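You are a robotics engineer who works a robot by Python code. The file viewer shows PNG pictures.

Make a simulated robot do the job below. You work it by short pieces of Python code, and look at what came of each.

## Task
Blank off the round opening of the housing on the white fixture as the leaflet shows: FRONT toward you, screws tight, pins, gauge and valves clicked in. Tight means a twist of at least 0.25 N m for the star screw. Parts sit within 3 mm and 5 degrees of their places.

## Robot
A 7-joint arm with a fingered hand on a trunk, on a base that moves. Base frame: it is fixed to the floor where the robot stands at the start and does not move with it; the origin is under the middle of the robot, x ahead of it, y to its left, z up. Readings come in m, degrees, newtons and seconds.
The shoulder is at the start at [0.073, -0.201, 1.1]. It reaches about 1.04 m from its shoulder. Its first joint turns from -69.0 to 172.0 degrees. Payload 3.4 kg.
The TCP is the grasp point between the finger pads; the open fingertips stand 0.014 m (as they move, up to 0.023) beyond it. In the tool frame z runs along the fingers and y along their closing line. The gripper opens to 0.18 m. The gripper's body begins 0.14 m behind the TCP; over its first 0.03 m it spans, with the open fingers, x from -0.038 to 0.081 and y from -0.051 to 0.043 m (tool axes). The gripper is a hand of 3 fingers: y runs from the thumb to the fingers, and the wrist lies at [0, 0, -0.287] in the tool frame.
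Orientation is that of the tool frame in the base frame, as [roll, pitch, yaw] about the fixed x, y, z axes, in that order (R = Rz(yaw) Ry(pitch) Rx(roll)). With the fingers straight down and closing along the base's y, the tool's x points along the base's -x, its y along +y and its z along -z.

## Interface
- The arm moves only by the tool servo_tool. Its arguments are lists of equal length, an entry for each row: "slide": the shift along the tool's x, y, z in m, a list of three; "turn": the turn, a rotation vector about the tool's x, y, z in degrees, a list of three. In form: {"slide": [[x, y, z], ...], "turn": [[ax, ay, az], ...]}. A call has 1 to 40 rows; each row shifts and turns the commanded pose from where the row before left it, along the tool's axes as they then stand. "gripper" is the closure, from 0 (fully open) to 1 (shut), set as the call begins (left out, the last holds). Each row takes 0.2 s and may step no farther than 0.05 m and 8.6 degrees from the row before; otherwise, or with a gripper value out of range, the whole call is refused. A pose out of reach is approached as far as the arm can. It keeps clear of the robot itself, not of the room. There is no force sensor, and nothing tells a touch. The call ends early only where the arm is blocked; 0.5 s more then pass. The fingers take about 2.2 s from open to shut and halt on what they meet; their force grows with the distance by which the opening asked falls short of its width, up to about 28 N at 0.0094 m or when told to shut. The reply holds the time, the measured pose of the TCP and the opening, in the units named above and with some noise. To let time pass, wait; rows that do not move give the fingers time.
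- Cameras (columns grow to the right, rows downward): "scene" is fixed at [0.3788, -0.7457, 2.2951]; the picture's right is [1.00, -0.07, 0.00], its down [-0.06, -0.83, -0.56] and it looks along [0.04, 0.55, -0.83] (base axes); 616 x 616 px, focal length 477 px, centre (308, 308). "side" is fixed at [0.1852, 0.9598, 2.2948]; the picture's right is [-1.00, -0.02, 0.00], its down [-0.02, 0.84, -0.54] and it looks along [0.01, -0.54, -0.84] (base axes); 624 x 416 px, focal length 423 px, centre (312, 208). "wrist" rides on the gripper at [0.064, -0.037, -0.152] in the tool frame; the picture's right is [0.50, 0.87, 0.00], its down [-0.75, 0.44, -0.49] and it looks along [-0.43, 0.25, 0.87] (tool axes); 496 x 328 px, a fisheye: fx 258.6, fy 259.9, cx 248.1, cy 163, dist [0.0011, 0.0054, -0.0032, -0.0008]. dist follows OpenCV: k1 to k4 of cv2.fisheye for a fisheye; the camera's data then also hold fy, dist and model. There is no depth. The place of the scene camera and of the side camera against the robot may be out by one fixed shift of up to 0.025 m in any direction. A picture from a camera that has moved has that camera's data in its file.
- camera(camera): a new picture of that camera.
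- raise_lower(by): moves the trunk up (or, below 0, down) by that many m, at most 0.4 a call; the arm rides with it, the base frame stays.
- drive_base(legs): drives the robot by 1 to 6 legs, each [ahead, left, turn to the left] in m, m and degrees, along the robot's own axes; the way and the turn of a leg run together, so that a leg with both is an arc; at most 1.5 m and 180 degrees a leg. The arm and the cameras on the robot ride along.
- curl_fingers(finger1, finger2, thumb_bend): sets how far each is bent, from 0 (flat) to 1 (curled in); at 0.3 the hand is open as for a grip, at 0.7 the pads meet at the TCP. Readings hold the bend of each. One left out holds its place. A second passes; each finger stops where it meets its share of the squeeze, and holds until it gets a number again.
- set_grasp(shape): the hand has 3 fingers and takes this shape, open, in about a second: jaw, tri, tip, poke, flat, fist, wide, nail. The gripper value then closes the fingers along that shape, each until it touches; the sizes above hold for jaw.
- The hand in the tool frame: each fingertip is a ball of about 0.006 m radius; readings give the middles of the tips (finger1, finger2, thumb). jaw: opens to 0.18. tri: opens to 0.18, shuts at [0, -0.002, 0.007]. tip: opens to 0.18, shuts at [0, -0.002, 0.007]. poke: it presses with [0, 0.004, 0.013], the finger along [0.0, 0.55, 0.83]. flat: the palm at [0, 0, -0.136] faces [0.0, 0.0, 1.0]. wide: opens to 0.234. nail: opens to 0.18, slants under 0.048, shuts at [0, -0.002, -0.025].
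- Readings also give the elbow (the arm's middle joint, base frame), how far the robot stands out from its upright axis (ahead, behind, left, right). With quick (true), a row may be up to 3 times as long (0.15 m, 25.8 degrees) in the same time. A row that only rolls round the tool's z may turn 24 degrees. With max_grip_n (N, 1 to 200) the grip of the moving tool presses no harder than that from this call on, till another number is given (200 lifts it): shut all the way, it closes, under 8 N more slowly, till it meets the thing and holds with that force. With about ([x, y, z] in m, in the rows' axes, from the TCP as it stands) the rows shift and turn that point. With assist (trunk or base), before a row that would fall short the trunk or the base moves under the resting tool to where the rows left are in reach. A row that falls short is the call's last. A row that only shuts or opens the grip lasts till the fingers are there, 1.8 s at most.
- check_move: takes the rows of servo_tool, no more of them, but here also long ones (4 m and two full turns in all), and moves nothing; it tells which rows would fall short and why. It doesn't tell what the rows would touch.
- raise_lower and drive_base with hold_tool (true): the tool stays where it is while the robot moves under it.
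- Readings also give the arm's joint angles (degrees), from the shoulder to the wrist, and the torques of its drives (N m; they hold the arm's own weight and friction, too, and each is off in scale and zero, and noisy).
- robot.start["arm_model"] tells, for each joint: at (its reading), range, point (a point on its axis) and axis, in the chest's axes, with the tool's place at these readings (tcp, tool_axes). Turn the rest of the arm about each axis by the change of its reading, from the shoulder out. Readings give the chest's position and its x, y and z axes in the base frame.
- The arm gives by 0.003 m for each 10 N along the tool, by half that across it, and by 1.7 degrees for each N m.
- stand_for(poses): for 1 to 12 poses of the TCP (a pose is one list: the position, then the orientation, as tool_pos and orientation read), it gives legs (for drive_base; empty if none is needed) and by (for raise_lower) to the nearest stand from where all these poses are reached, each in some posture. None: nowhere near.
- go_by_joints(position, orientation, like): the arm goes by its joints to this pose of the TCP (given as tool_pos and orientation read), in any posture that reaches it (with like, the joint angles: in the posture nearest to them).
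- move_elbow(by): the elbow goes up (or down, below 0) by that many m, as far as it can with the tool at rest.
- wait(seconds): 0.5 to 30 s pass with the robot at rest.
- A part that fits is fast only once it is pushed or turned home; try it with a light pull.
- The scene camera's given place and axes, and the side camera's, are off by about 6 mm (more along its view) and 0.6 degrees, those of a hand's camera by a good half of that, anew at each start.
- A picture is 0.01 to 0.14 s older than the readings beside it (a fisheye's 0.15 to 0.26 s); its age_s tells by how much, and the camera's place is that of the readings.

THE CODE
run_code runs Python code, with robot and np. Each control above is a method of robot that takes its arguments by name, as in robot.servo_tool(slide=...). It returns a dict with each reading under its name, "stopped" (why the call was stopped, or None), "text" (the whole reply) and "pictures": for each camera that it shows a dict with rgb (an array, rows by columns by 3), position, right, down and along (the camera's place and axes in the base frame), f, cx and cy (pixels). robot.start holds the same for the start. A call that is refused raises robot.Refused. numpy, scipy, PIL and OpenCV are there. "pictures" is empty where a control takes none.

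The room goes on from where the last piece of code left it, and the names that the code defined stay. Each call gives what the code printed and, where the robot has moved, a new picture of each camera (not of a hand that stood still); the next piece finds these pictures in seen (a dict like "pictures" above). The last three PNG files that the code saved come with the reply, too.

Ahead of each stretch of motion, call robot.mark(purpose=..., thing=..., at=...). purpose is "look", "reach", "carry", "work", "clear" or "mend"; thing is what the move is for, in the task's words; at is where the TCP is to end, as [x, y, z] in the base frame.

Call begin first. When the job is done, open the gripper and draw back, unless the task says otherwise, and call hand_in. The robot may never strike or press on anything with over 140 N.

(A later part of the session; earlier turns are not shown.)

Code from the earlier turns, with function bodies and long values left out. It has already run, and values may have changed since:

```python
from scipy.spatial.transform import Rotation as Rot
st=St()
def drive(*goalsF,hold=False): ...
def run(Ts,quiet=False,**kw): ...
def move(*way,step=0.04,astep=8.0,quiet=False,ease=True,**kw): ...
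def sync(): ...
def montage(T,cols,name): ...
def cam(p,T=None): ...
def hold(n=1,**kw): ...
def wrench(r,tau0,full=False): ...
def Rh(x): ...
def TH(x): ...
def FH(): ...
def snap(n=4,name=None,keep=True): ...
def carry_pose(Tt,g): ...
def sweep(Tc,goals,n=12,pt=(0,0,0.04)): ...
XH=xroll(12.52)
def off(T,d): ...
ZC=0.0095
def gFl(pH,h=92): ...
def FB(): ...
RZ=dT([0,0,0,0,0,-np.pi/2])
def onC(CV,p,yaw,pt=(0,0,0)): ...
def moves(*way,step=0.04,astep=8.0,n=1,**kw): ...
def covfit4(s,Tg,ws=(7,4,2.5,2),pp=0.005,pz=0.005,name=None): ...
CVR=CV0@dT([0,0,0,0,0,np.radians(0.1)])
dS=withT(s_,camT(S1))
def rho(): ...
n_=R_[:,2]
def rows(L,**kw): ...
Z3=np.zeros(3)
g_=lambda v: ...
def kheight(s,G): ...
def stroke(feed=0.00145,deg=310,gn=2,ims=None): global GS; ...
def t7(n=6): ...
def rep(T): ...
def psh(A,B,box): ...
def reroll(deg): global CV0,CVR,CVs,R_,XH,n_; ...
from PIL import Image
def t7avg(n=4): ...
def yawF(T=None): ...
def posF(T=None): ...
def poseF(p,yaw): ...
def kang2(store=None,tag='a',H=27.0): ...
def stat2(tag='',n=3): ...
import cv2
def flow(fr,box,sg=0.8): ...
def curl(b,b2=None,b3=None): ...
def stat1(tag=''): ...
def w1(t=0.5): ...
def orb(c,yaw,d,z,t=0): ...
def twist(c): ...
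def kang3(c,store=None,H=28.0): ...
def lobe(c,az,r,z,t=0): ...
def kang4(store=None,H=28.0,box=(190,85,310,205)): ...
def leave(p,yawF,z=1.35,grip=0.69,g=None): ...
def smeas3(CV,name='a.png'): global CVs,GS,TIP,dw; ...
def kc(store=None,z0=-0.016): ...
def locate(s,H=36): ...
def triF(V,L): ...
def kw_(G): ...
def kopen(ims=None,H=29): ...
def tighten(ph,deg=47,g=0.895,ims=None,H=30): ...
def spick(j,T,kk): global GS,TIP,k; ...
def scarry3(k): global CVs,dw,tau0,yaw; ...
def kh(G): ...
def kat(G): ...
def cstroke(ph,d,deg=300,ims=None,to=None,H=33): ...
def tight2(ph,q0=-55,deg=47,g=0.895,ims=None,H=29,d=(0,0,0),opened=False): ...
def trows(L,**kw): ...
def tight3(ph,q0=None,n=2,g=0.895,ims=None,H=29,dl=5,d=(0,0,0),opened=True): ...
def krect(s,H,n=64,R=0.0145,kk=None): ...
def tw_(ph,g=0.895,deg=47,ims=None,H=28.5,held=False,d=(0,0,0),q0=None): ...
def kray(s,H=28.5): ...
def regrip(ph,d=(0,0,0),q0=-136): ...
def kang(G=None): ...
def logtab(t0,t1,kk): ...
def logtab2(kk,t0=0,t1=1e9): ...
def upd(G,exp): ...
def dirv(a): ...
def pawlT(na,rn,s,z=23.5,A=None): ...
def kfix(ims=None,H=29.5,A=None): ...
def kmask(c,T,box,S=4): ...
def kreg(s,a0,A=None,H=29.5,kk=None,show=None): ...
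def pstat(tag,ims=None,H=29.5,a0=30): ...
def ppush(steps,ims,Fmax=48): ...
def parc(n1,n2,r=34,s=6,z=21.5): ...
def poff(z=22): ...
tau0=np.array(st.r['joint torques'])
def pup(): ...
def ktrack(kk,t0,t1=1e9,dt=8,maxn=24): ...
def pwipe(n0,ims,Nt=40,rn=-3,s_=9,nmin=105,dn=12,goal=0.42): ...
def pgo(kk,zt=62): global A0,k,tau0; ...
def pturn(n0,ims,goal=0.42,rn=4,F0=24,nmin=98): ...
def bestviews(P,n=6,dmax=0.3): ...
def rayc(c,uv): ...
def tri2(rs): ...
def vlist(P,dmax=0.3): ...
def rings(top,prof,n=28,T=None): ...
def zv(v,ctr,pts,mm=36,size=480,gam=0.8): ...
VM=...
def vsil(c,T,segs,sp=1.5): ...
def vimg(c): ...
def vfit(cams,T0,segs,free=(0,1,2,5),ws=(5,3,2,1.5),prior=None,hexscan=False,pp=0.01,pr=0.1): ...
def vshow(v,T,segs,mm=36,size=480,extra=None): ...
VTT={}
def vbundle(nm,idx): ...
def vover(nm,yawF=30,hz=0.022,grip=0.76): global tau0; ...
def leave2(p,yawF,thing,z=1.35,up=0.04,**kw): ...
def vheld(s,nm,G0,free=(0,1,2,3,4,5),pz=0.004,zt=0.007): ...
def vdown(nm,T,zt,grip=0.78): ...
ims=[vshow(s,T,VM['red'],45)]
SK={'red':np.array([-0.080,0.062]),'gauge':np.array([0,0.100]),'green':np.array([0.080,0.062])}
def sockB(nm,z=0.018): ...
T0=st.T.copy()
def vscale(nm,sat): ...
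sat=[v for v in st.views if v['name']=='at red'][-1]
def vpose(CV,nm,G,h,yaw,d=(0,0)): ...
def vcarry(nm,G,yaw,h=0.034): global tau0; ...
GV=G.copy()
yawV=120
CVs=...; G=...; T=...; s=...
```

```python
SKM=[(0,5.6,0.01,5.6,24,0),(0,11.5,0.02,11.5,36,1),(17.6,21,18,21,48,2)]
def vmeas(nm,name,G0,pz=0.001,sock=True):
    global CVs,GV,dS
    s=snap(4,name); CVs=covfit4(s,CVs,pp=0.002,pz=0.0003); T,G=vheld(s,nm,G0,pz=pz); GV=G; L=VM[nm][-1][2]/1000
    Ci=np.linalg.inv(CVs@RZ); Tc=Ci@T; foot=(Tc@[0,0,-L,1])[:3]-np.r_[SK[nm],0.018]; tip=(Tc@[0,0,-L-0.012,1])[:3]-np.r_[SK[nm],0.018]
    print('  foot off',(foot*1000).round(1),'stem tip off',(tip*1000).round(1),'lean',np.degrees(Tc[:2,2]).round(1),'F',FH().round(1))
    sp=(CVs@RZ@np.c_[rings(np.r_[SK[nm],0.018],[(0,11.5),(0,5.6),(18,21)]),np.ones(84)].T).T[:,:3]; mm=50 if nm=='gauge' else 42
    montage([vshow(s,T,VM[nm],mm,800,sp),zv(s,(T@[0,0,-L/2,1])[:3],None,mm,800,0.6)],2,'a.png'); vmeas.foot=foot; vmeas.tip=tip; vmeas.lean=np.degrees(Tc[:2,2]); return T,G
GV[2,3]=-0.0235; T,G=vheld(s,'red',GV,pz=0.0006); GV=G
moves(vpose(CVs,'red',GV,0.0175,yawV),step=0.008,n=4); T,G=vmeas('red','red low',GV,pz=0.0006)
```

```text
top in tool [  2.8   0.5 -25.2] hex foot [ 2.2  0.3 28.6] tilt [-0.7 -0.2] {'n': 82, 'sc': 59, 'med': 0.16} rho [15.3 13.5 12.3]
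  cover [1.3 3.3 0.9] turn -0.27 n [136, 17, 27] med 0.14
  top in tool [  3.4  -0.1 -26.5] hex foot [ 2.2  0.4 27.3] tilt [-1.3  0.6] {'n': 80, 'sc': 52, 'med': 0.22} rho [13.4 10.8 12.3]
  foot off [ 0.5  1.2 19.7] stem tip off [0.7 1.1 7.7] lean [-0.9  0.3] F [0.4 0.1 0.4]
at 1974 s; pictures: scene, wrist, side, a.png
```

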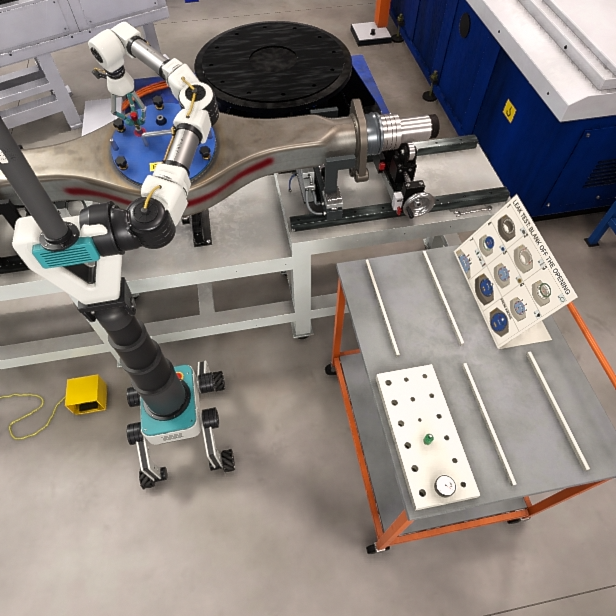

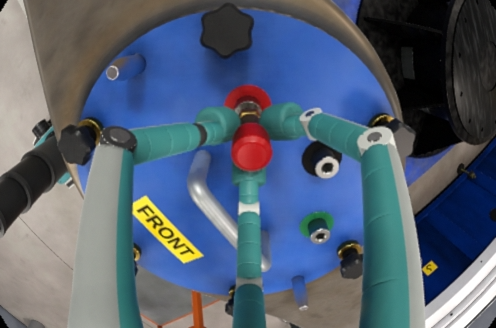

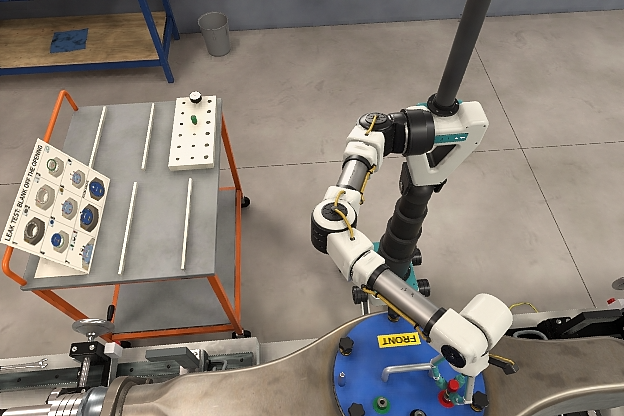

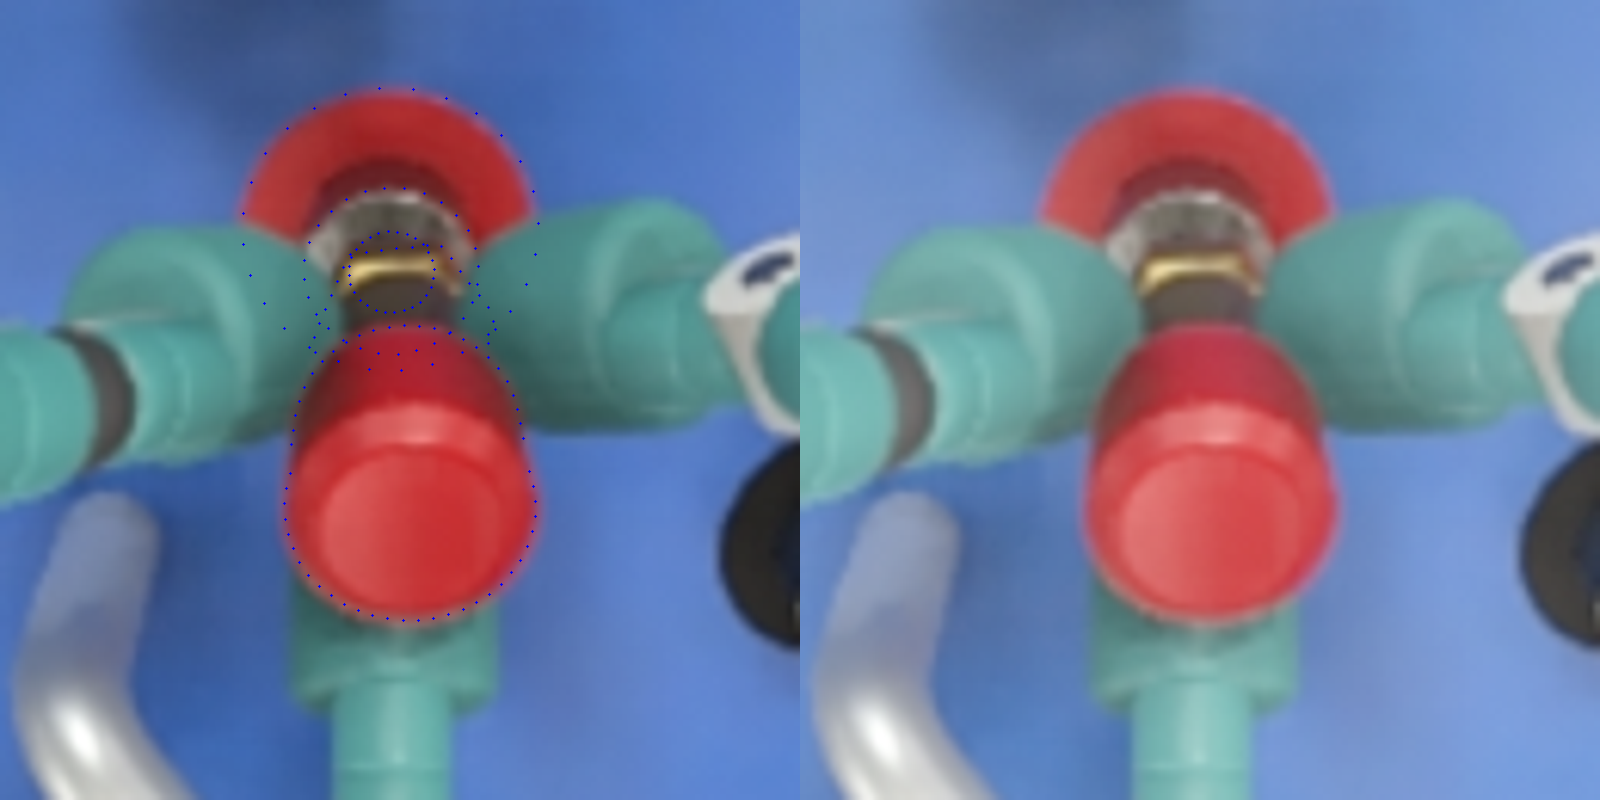

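```python
VM['red']=[(z0,r0*1.02,z1,r1*1.02,n,g) if g==0 else (z0,r0,z1,r1,n,g) for z0,r0,z1,r1,n,g in VM['red']]; GV[2,3]=-0.0232
rows([((-0.0011,-0.0011,-0.002),0),((0,0,-0.002),0),((0,0,-0.002),0),((0,0,-0.002),0),(Z3,0),(Z3,0),(Z3,0)]); T,G=vmeas('red','red in',GV,pz=0.002)
```

```text
cover [ 1.3  1.6 -2.1] turn -0.03 n [141, 18, 26] med 0.16
  top in tool [  2.4  -1.4 -23.6] hex foot [ 5.1  0.1 30.1] tilt [2.9 1.6] {'n': 61, 'sc': 37, 'med': 0.28} rho [11.5  8.3  9.5]
  foot off [-3.7  2.8 11.9] stem tip off [-3.8  3.7 -0. ] lean [ 0.4 -4.2] F [0.9 0.6 5.4]
at 1975 s; pictures: scene, wrist, side, a.png
```

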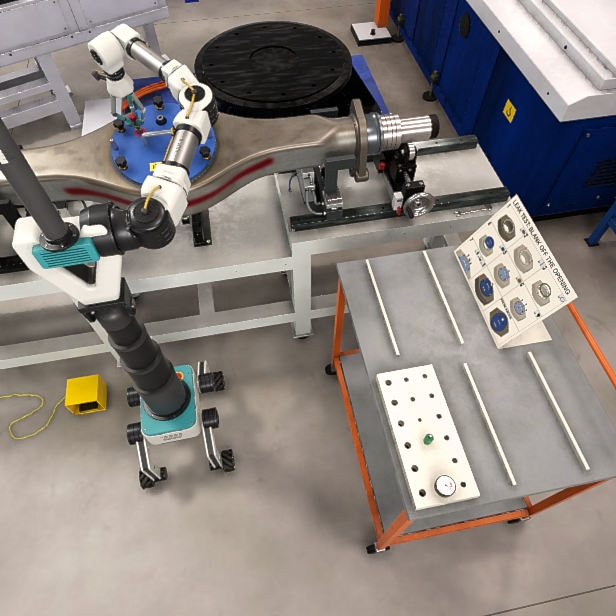

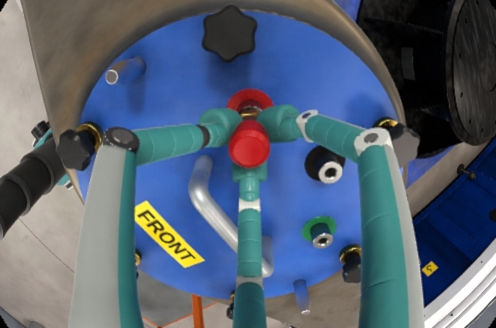

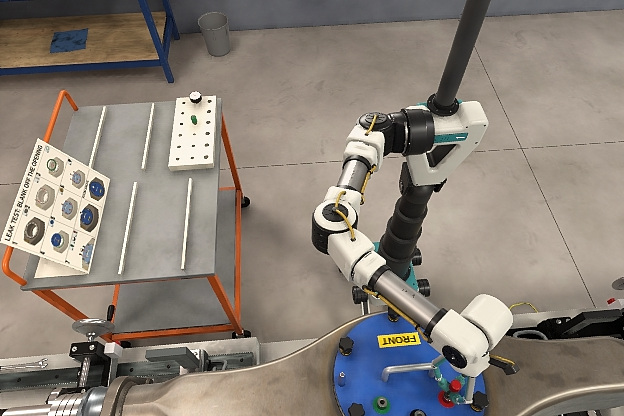

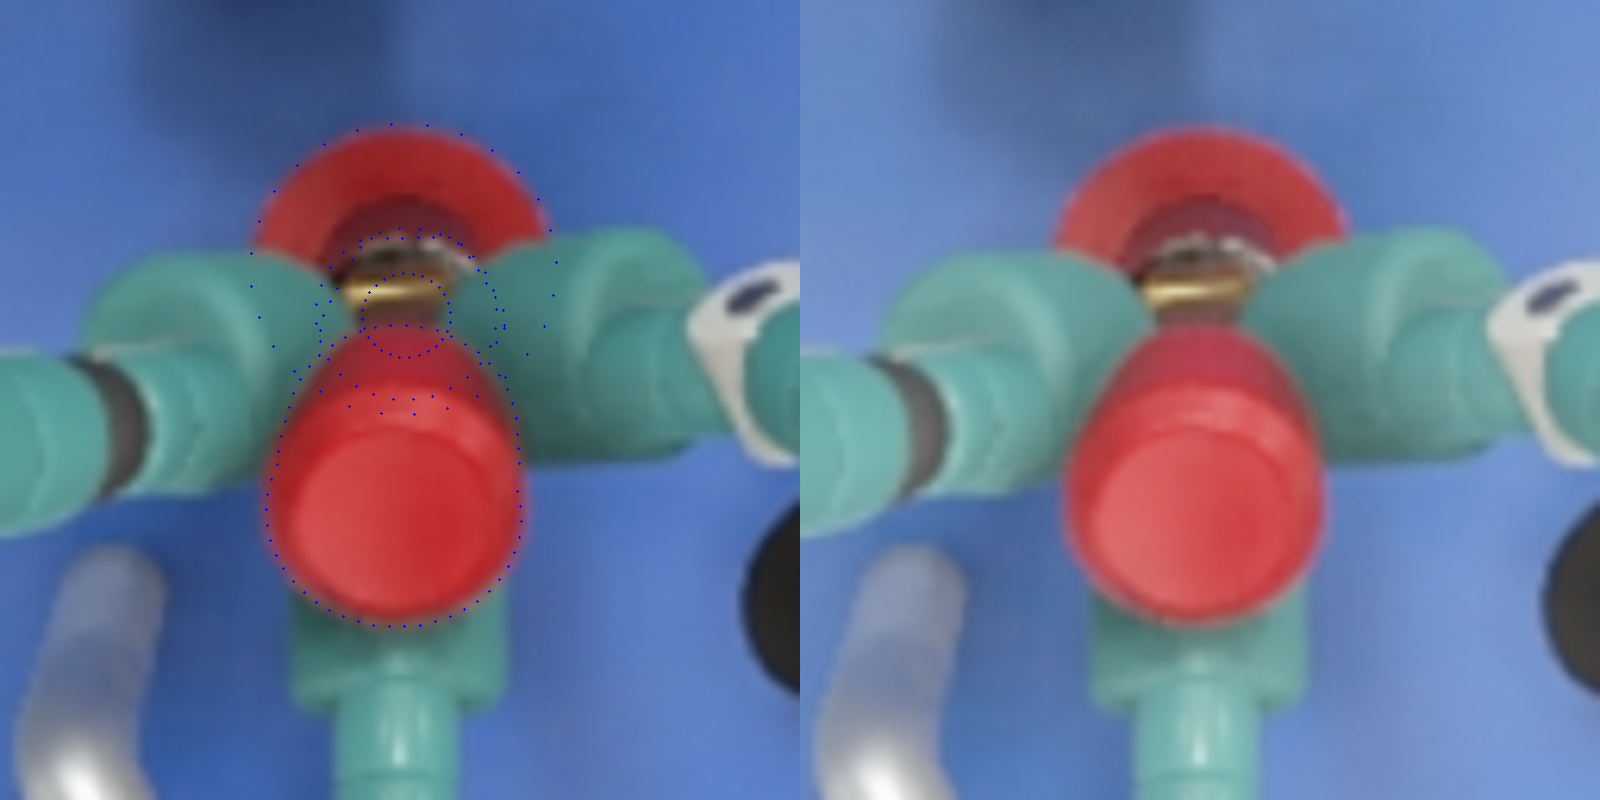

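```python
def bevel(v,uv0,w=9,h=7):
    "middle of the hex's bright top edge"
    I=v['rgb'].astype(float); y_=(I[...,0]+I[...,1])/2-I[...,2]; y_=np.where(I[...,1]>0.7*I[...,0],y_,0); y_=np.where(I[...,0]>I[...,1],y_,0); x0,y0=int(uv0[0])-w,int(uv0[1])-h; W=np.clip(y_[y0:y0+2*h,x0:x0+2*w]-0.45*y_[y0:y0+2*h,x0:x0+2*w].max(),0,None)
    yy,xx=np.mgrid[y0:y0+2*h,x0:x0+2*w]; return np.array([(W*xx).sum(),(W*yy).sum()])/W.sum()
out=[]
for nm_ in ('at red','red lifted','red hover','red low','red in'):
    v=[v for v in st.views if v['name']==nm_][-1]; c=cam(v); I=np.clip((v['rgb']/255.)**0.8*255,0,255).astype(np.uint8)
    R=v['rgb'].astype(float); red=(R[...,0]-np.maximum(R[...,1],R[...,2])); row=red[140:165,220:285]; wd=[(np.clip(r/np.percentile(r[r>0.5*r.max()],40),0,1)).sum() for r in row]
    b=bevel(v,(249,115)); print(nm_,'cap width',np.max(wd).round(2),'bevel',b.round(2),np.round(np.array(v['rd']['fingertips'])*1000,1).tolist())
    im=np.array(Image.fromarray(I[75:180,215:285]).resize((385,578),Image.BICUBIC)); cv2.circle(im,tuple(np.round((b-[215,75]+.5)*5.5).astype(int).tolist()),2,(0,0,255),-1); out.append(im)
montage(out,5,'a.png')
```

```text
at red cap width 40.11 bevel [248.86 114.27] [[22.3, 12.8, 6.8], [-23.1, 13.0, 6.8], [-0.6, -27.1, 7.4]]
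red lifted cap width 39.36 bevel [249.07 115.56] [[12.8, 6.5, 6.5], [-10.0, 6.0, 6.8], [-0.2, -12.3, 7.4]]
red hover cap width 38.3 bevel [245.57 113.03] [[13.6, 7.1, 7.2], [-11.4, 7.3, 7.1], [-0.2, -12.3, 7.4]]
red low cap width 38.94 bevel [246.23 113.15] [[11.7, 6.5, 6.1], [-9.3, 5.5, 7.4], [-0.2, -12.3, 7.4]]
red in cap width 38.91 bevel [247.05 114.1 ] [[9.8, 6.0, 6.6], [-6.8, 4.7, 5.5], [-0.4, -9.5, 6.2]]
at 1975 s; pictures: a.png
```

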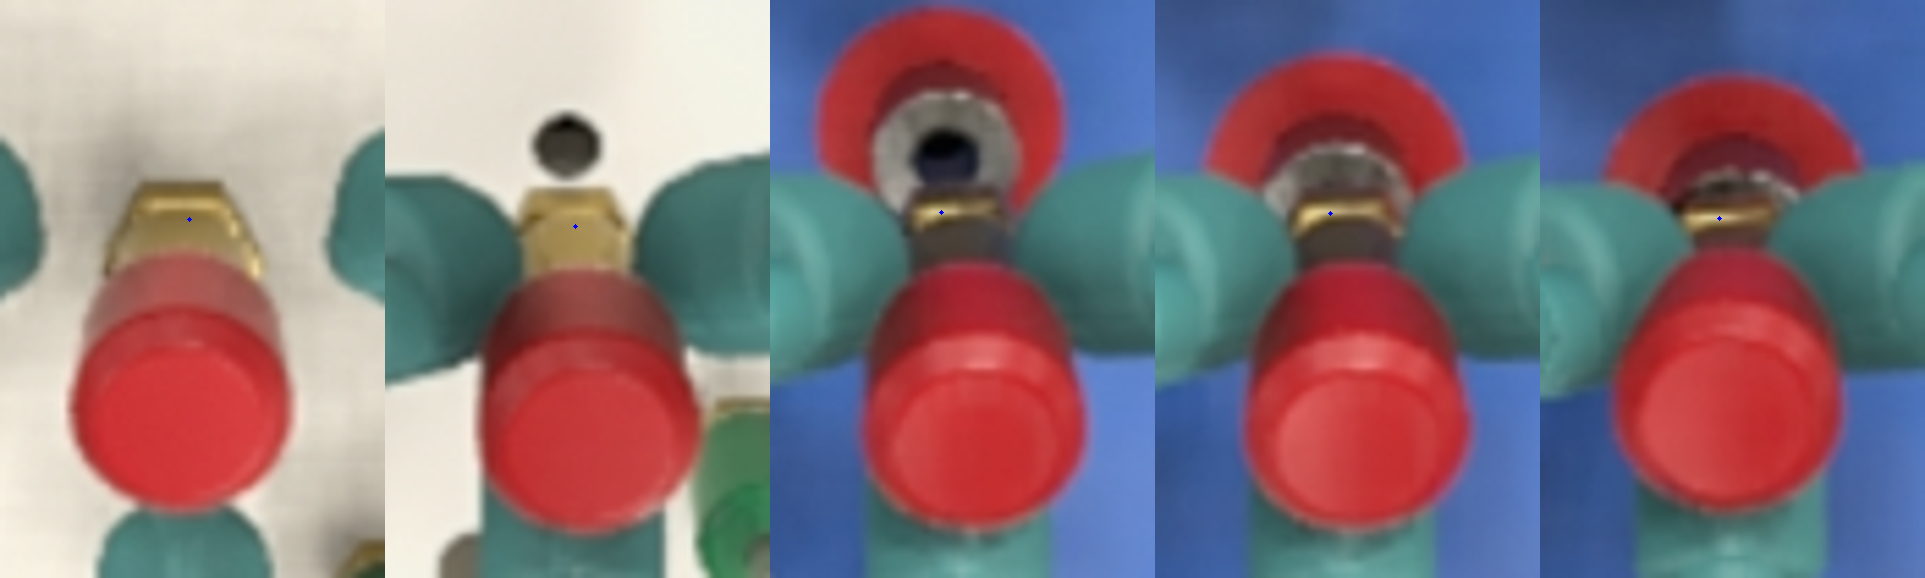

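```python
import inspect
print([ (i,v['name']) for i,v in enumerate(st.views)][-10:])
s=snap(5,'red contact2')
stat1()
Image.fromarray(np.clip(s['rgb'],0,255).astype(np.uint8)).resize((1488,984),Image.LANCZOS).save('a.png')
```

```text
[(600, 'kf'), (601, 'kf'), (602, 'kf'), (603, 'over red'), (604, 'at red'), (605, 'grip red'), (606, 'red lifted'), (607, 'red hover'), (608, 'red low'), (609, 'red in')]
 1975.2 q7 -81.1 t7 0.0 F [0.9 0.6 5.4] pos [ 63.5 -22.8  51.9] rho [11.5  8.3  9.5] az [ 1. -5. -2.] z [6.6 5.5 6.2]
at 1975 s; pictures: a.png
```

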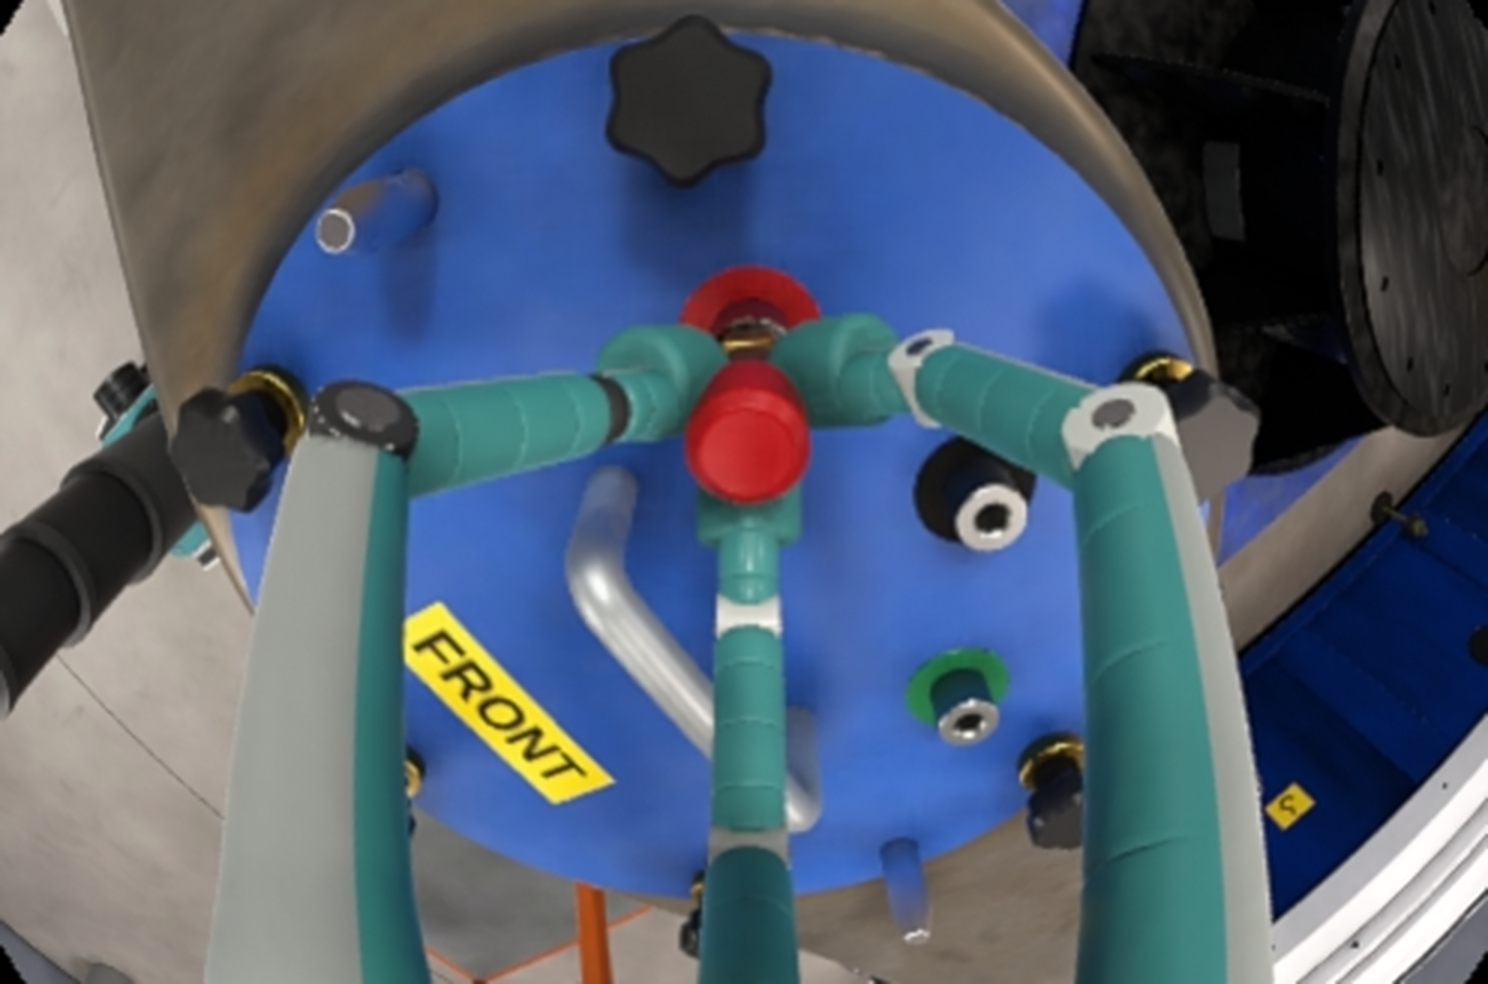

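```python
def crop(v,x0,y0,w,h,sc=10,gam=0.7):
    I=np.clip((v['rgb']/255.)**gam*255,0,255).astype(np.uint8)[y0:y0+h,x0:x0+w]
    return np.array(Image.fromarray(I).resize((w*sc,h*sc),Image.BICUBIC))
montage([crop(st.views[i],220,80,60,92,8) for i in (606,607,608,610)],4,'a.png')
for i in (607,608,609,610): print(i,st.views[i]['name'],posF(st.views[i]['Tm']).round(1),posF(st.views[i]['Tc']).round(1))
```

```text
607 red hover [ 68.  -24.4  73.3] [ 65.7 -23.6  74.3]
608 red low [ 66.7 -23.2  57.6] [ 63.9 -21.6  57.8]
609 red in [ 63.5 -22.8  51.9] [ 62.8 -22.7  49.8]
610 red contact2 [ 63.5 -22.8  51.9] [ 62.8 -22.7  49.8]
at 1975 s; pictures: a.png
```

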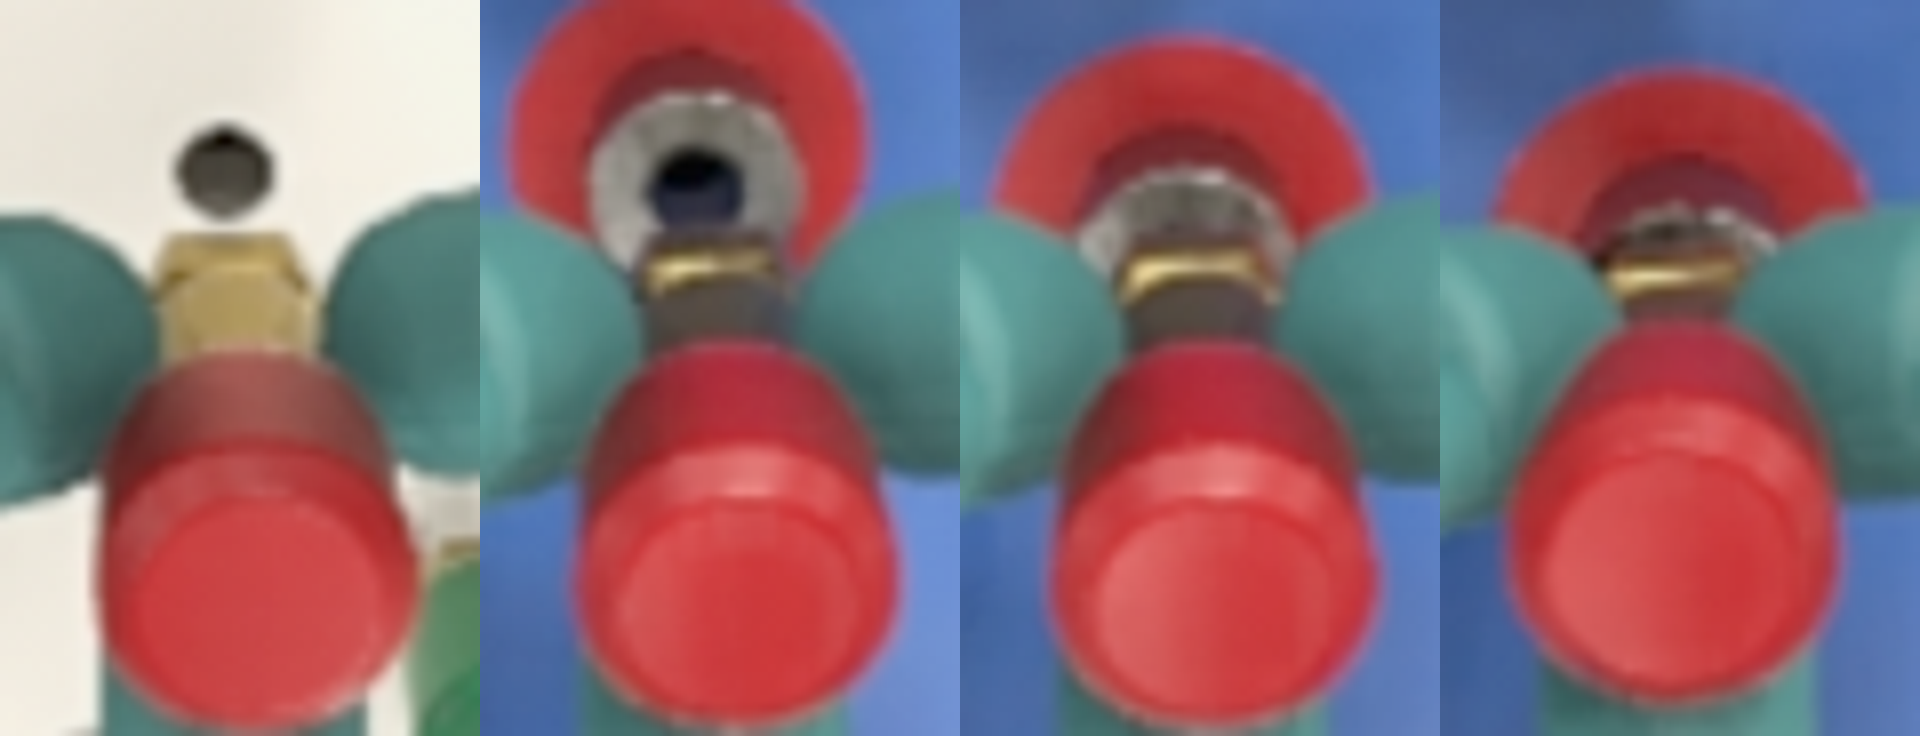

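```python
robot.mark(purpose='carry',thing='red valve',at=[round(float(x),3) for x in st.T[:3,3]-n_*0.012])
rows([((0.0012,-0.0003,0.0012),0),((0.0012,-0.0003,0.0003),0),((0,0,0),0),((0,0,0),0)])
stat1()
s=snap(4,'red shift')
montage([crop(st.views[i],220,80,60,92,8) for i in (608,610,-1)],3,'a.png')
```

```text
1976.2 q7 -81.1 t7 0.12 F [-0.2  1.3  1.4] pos [ 65.8 -23.1  51.7] rho [11.5  8.2  9.5] az [ 1. -3. -2.] z [6.6 5.3 6.2]
at 1976 s; pictures: scene, wrist, side, a.png
```

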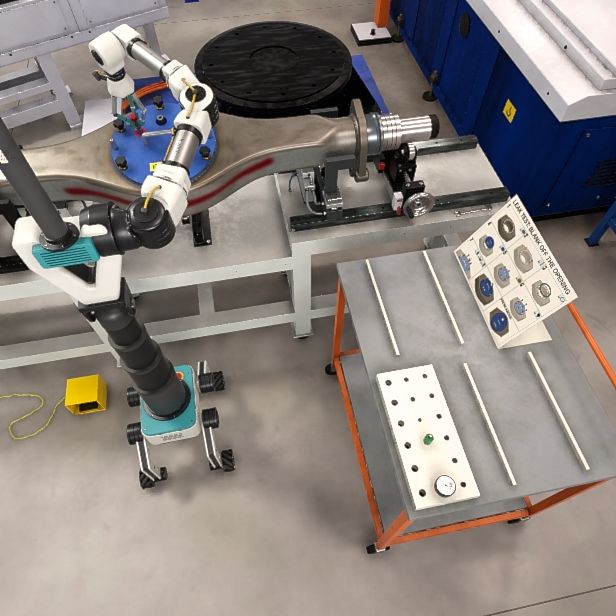

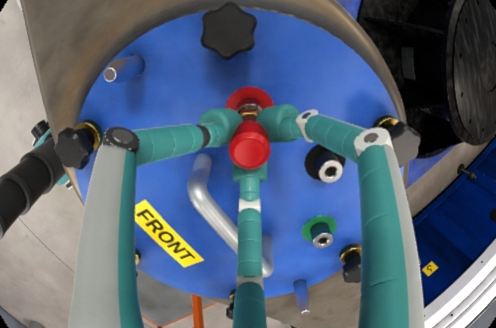

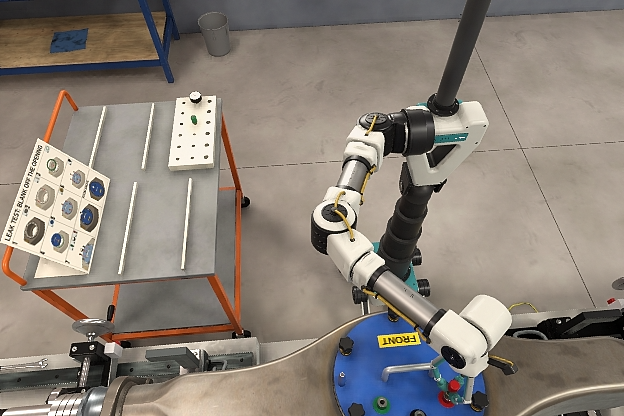

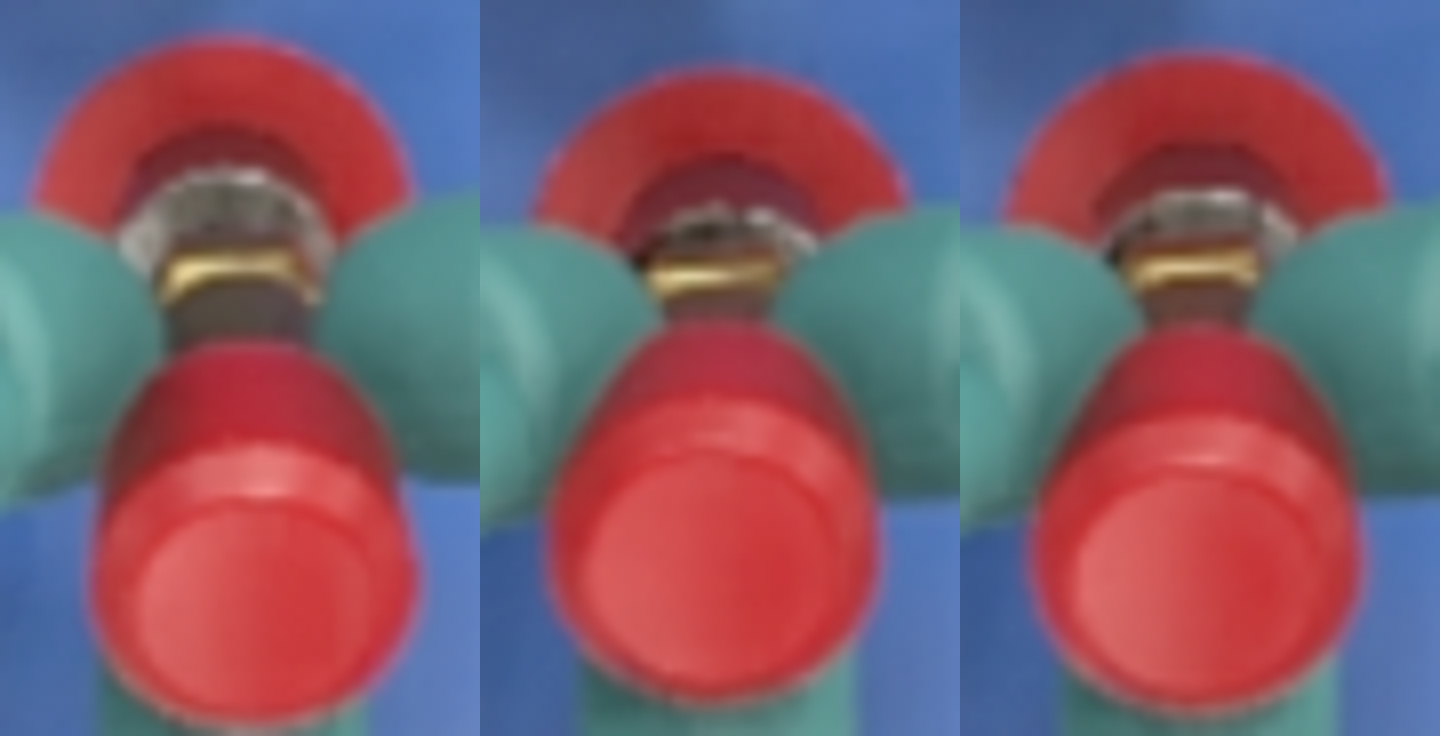

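```python
rows([((0.0008,-0.0003,0.0),0),((0,0,-0.0015),0),((0,0,-0.0015),0),((0,0,0),0),((0,0,0),0)])
stat1()
s=snap(4,'red down')
montage([crop(st.views[i],220,80,60,92,8) for i in (608,-2,-1)],3,'a.png')
```

```text
1977.3 q7 -81.1 t7 0.01 F [0.2 1.3 3.6] pos [ 65.9 -24.   50. ] rho [11.5  8.2  9.5] az [ 1. -3. -2.] z [6.6 5.3 6.2]
at 1977 s; pictures: scene, wrist, side, a.png
```

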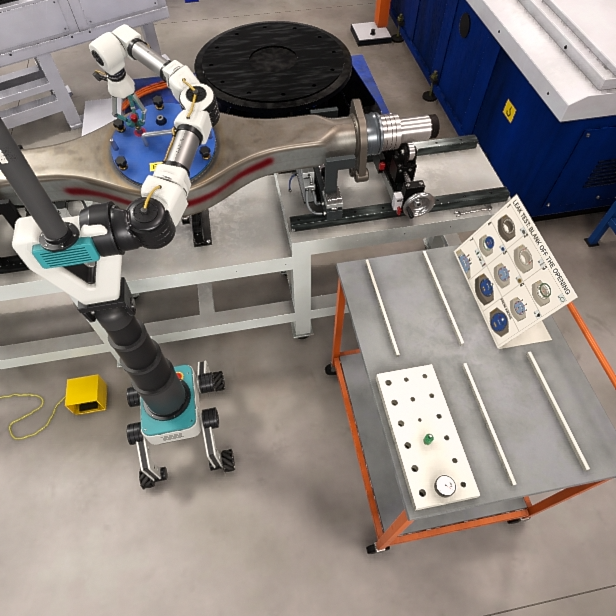

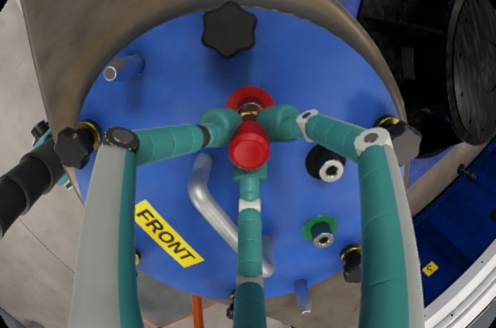

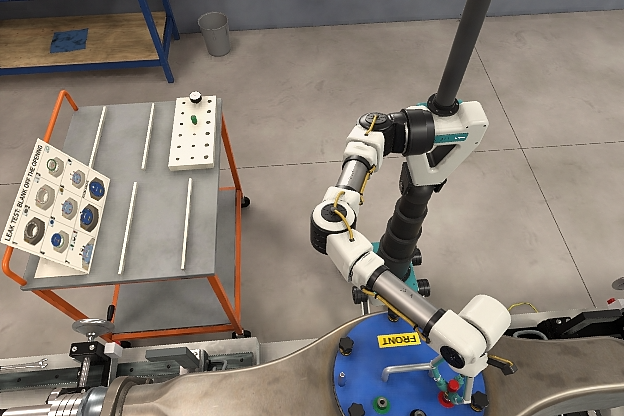

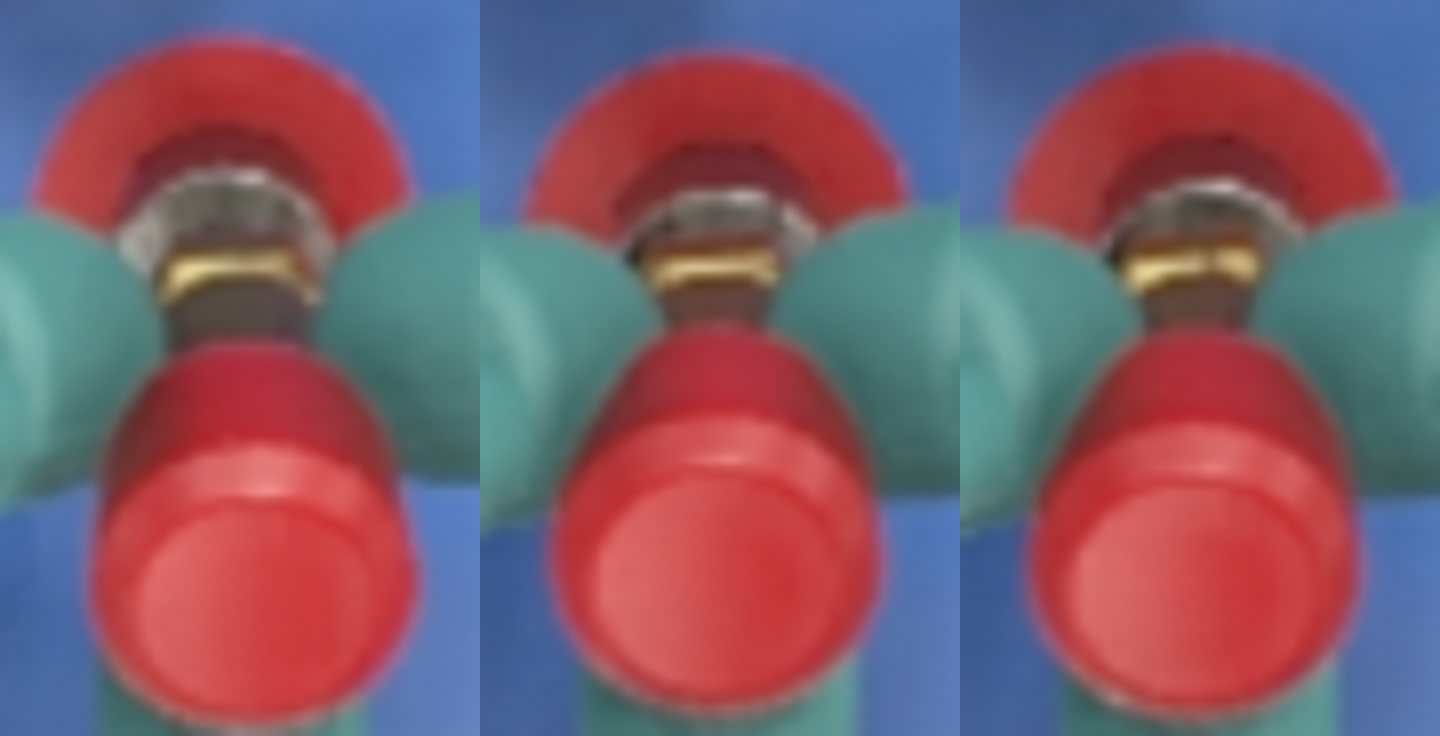

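```python
rows([((0,0,-0.0015),0),((0,0,-0.0015),0),((0,0,0),0),((0,0,0),0)])
stat1()
s=snap(4,'red down2')
montage([crop(st.views[i],220,80,60,92,8) for i in (-3,-2,-1)],3,'a.png')
```

```text
1978.2 q7 -81.1 t7 0.07 F [0.4 1.3 5.9] pos [ 65.9 -22.8  49. ] rho [11.5  7.8  9.5] az [ 1. -9. -2.] z [6.6 6.7 6.2]
at 1978 s; pictures: scene, wrist, side, a.png
```

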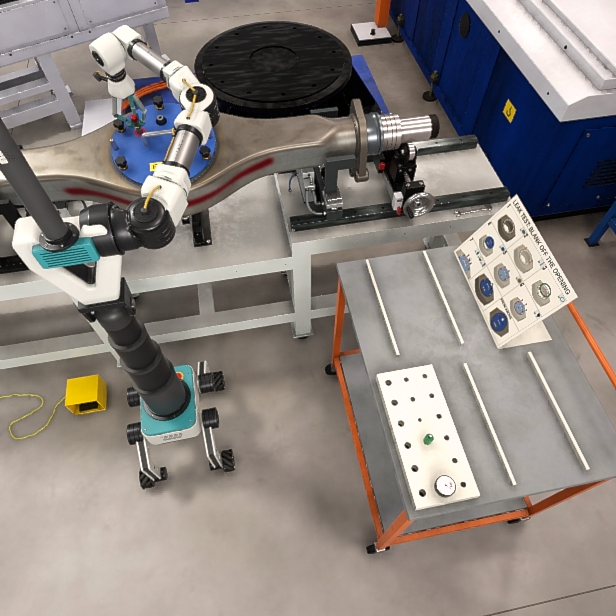

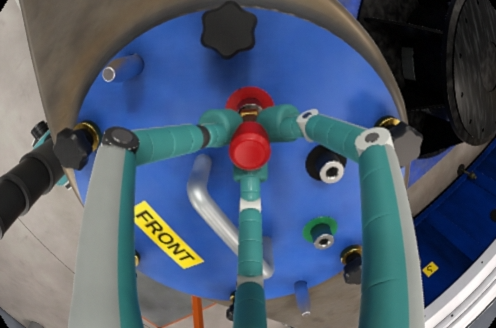

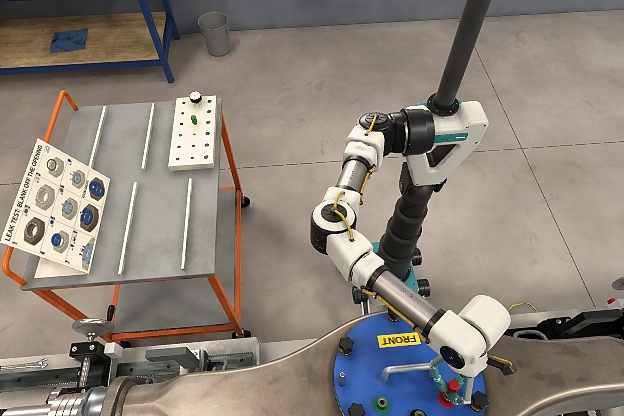

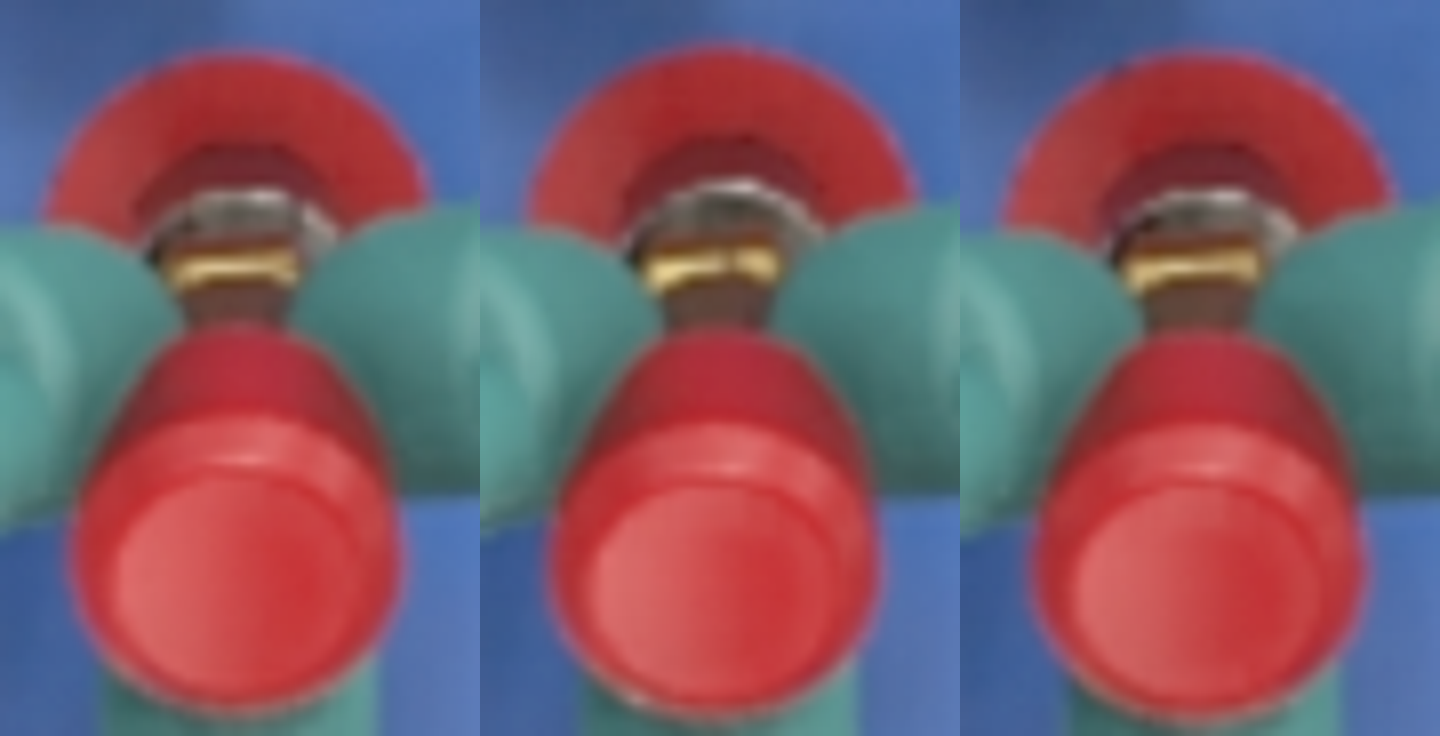

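```python
def dump(t0,t1,tref):
    L=[r for r in st.log if t0<=r['time_s']<=t1]; ref=min(st.log,key=lambda r:abs(r['time_s']-tref))['joint torques']
    for r in L:
        tp=np.array(r['fingertips']); print(r['time_s'],(Rh(XH).T@np.array(r['tool_pos'])*1000).round(1),(Rh(XH).T@wrench(r,ref)[0]).round(1),np.round(np.hypot(tp[:,0],tp[:,1])*1000,1),tp[:,2]*1000)
dump(98,110,100.0); print(); dump(123,130,124.2)
```

```text
100.0 [ 202.8  965.6 1024.5] [0. 0. 0.] [ 7.1  9.3 20.6] [6.2 4.3 7.1]
100.8 [ 204.2  965.5 1022.8] [-0.4  0.8 -0.8] [ 7.1  9.3 20.6] [6.2 4.3 7.1]
101.2 [ 202.8  965.5 1023.1] [ 0.8 -0.2 -0.1] [ 7.1  9.3 20.6] [6.2 4.3 7.1]
101.8 [ 202.5  965.2 1020. ] [-0.1  0.5  0.1] [ 7.1  9.3 20.6] [6.2 4.3 7.1]
102.4 [ 202.5  965.  1019.6] [0.5 0.4 0.8] [ 8.6  9.3 20.6] [5.4 4.3 7.1]
102.9 [ 201.7  964.2 1017.9] [-0.3  0.8  0.3] [ 7.   8.5 20.6] [6.3 4.9 7.1]
103.9 [ 202.9  964.3 1016.2] [-0.5  0.8  3.4] [ 7.6  8.5 20.6] [6.9 4.4 7.1]
104.5 [ 202.4  966.3 1010.3] [-1.   0.4  2.4] [ 7.6  8.5 20.6] [6.9 4.4 7.1]
105.1 [ 203.1  964.3 1008.9] [-0.4 -0.8  5.6] [ 7.6  9.8 20.6] [6.9 5.5 7.1]
105.8 [ 201.5  965.8 1007.9] [-0.1 -1.5  8.4] [ 8.3  8.4 20.6] [5.1 5.1 7.1]
106.3 [ 201.4  966.1 1007.4] [-0.5 -2.1  9.5] [ 8.3  8.4 20.6] [5.1 5.1 7.1]
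106.8 [ 202.7  966.3 1007.1] [-0.3 -2.1 10.7] [ 8.3  8.4 20.6] [5.1 5.1 7.1]
107.5 [ 203.9  965.2 1003.9] [-0.6 -1.6  8.8] [ 8.3  8.4 20.6] [5.1 5.1 7.1]
109.1 [ 202.9  965.9 1009.9] [-1.6  2.5 -8.8] [ 6.4 10.5 20.6] [6.2 6.1 7.1]

124.2 [ 684.1  -77.8 1062.9] [0. 0. 0.] [26.1 24.9 25. ] [7.  6.7 7.8]
126.0 [ 686.1  -90.7 1001.5] [-0.4 -0.1  0.3] [22.  21.4 22.2] [7.4 6.5 7.2]
127.1 [ 683.3  -92.2 1002.5] [-0.1  0.2  1.3] [22.  21.4 22.2] [7.4 6.5 7.2]
128.3 [ 683.4  -92.8 1002.2] [0.9 0.5 0.2] [12.8 14.3 12.1] [7.  7.6 7.2]
at 1978 s; pictures: none, as the robot has not moved
```

```python
print([(i,v['name'],v['rd']['time_s']) for i,v in enumerate(st.views[70:110],70) if 'rd' in v])
dump(130,175,139.2)
```

```text
[(70, None, 143.9), (71, None, 144.8), (72, None, 145.7), (73, None, 146.6), (74, None, 147.5), (75, None, 148.8), (76, None, 151.8), (77, 'gasket above', 159.0), (78, None, 160.7), (79, None, 161.6), (80, None, 164.3), (81, None, 165.9), (82, None, 170.9), (83, None, 173.4), (84, None, 174.8), (85, 'g8', 174.8), (86, 'g9', 175.7), (87, 'g', 176.7), (88, 'g', 178.1), (89, 'g', 179.6), (90, 'g', 183.4), (91, 'g', 184.2), (92, 'g', 187.0), (93, 'g', 189.0), (94, 'g', 191.1), (95, 'g', 192.5), (96, 'g', 195.6), (97, 'g', 196.9), (98, 'g', 197.9), (99, 'g', 198.8), (100, 'g', 200.9), (101, 'g', 204.8), (102, 'g', 206.3), (103, 'g', 208.8), (104, 'g', 210.3), (105, 'g', 212.3), (106, 'g', 214.2), (107, 'g', 216.2), (108, 'g', 218.7), (109, 'g', 220.6)]
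131.8 [ 686.9  115.  1294. ] [-0.5 -0.3  0.3] [13.4 14.3 10.8] [6.9 7.6 7.2]
137.7 [-143.8  961.5 1030.2] [ 0.2 -0.2  0.9] [12.6 14.3 10.8] [7.3 6.4 7.2]
139.2 [-140.7  960.5 1021.8] [0. 0. 0.] [12.6 13.8 10.8] [7.3 7.3 7.2]
139.9 [-141.7  959.7 1020.8] [ 0.3 -0.1  1.2] [12.6 13.8 10.8] [7.3 7.3 7.2]
140.8 [-143.4  961.5 1017.4] [0.1 0.3 1.1] [12.6 13.8 10.8] [7.3 7.3 7.2]
141.7 [-141.6  959.5 1013.2] [1.  1.5 2.7] [12.6 13.8 10.8] [7.3 7.3 7.2]
142.8 [-142.1  960.7 1011. ] [1.9 1.3 2.7] [12.6 13.8 10.8] [7.3 7.3 7.2]
143.9 [-142.8  959.4 1009. ] [2.2 1.8 6.2] [11.3 13.8 10.8] [7.2 7.3 7.2]
144.8 [-141.6  959.7 1007.5] [0.7 1.6 6.9] [12.8 13.8 10.8] [7.  7.3 7.2]
145.7 [-141.6  960.4 1006.7] [1.2 1.2 9.9] [12.7 13.8 10.8] [7.1 7.3 7.2]
146.6 [-142.2  960.8 1006.2] [ 1.6  1.  11.3] [13.2 13.8 10.8] [7.1 7.3 7.2]
147.5 [-141.6  960.2 1002.6] [1.2 0.8 8.2] [13.2 13.8 10.8] [7.1 7.3 7.2]
148.8 [-141.   960.  1003.8] [-1.4 -1.5 -8.8] [13.2 14.3 10.8] [7.1 7.2 7.2]
150.1 [-141.7  960.7 1006.9] [0.2 0.5 1.5] [24.9 24.8 24.9] [7.1 7.3 7.1]
151.8 [-141.5  962.1 1091.8] [-0.3  0.3  0.9] [33.9 33.  33.8] [6.2 6.6 7. ]
159.0 [954.7 262.5 946.2] [-0.1  0.1 -2.8] [42.2 42.6 40.7] [7.1 6.5 6.8]
160.7 [960.7 255.3 886. ] [-0.   0.  -3.1] [42.2 42.6 40.7] [7.1 6.5 6.8]
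161.6 [956.1 251.3 884.2] [ 1.   1.3 -0.3] [40.1 41.2 40.7] [7.3 7.1 6.8]
162.5 [956.4 249.7 886.7] [ 0. -0. -3.] [22.4 21.1 27.9] [4.1 3.8 5. ]
164.3 [956.3 250.  886.6] [ 0.1 -0.1 -4.8] [17.  15.5 30.8] [8.  8.2 7.8]
165.9 [957.2 254.3 897. ] [-0.  -0.6 -4.5] [ 5.6  3.9 20.3] [5.  4.7 4.1]
167.0 [959.  252.6 887.3] [-0.1 -0.2 -2.2] [ 5.1  3.9 21. ] [5.5 4.7 4.6]
168.7 [959.1 252.7 887. ] [ 0.8 -0.2 -4.5] [18.5 19.  22.3] [6.  5.7 6.8]
169.9 [959.  252.7 887.4] [ 0.2 -0.1 -3.9] [33.3 33.4 33.2] [6.9 6.7 6.6]
170.9 [958.9 252.7 887.3] [ 0.4  0.1 -4.5] [41.9 41.6 41.6] [7.5 6.9 6.9]
174.8 [958.5 252.4 894.7] [ 1.   0.2 -5.1] [45.1 43.9 15.6] [6.9 6.5 7.6]
at 1978 s; pictures: none, as the robot has not moved
```

```python
robot.mark(purpose='work',thing='red valve',at=[round(float(x),3) for x in st.T[:3,3]-n_*0.008])
for i in range(2):
    rows([((0,0,-0.001),0),((0,0,-0.001),0),((0,0,0),0),((0,0,0),0)])
    stat1(); s=snap(3,'red push')
montage([crop(st.views[i],220,80,60,92,8) for i in (-3,-2,-1)],3,'a.png')
```

```text
1979.1 q7 -81.2 t7 -0.04 F [0.8 1.2 8.4] pos [ 64.2 -23.1  47.3] rho [12.   7.8  9.5] az [ 2. -9. -2.] z [4.9 6.7 6.2]
 1980.0 q7 -81.2 t7 0.02 F [ 0.7  1.  10.1] pos [ 66.1 -23.6  47.6] rho [11.6  7.8  9.5] az [-2. -9. -2.] z [5.5 6.7 6.2]
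at 1980 s; pictures: scene, wrist, side, a.png
```

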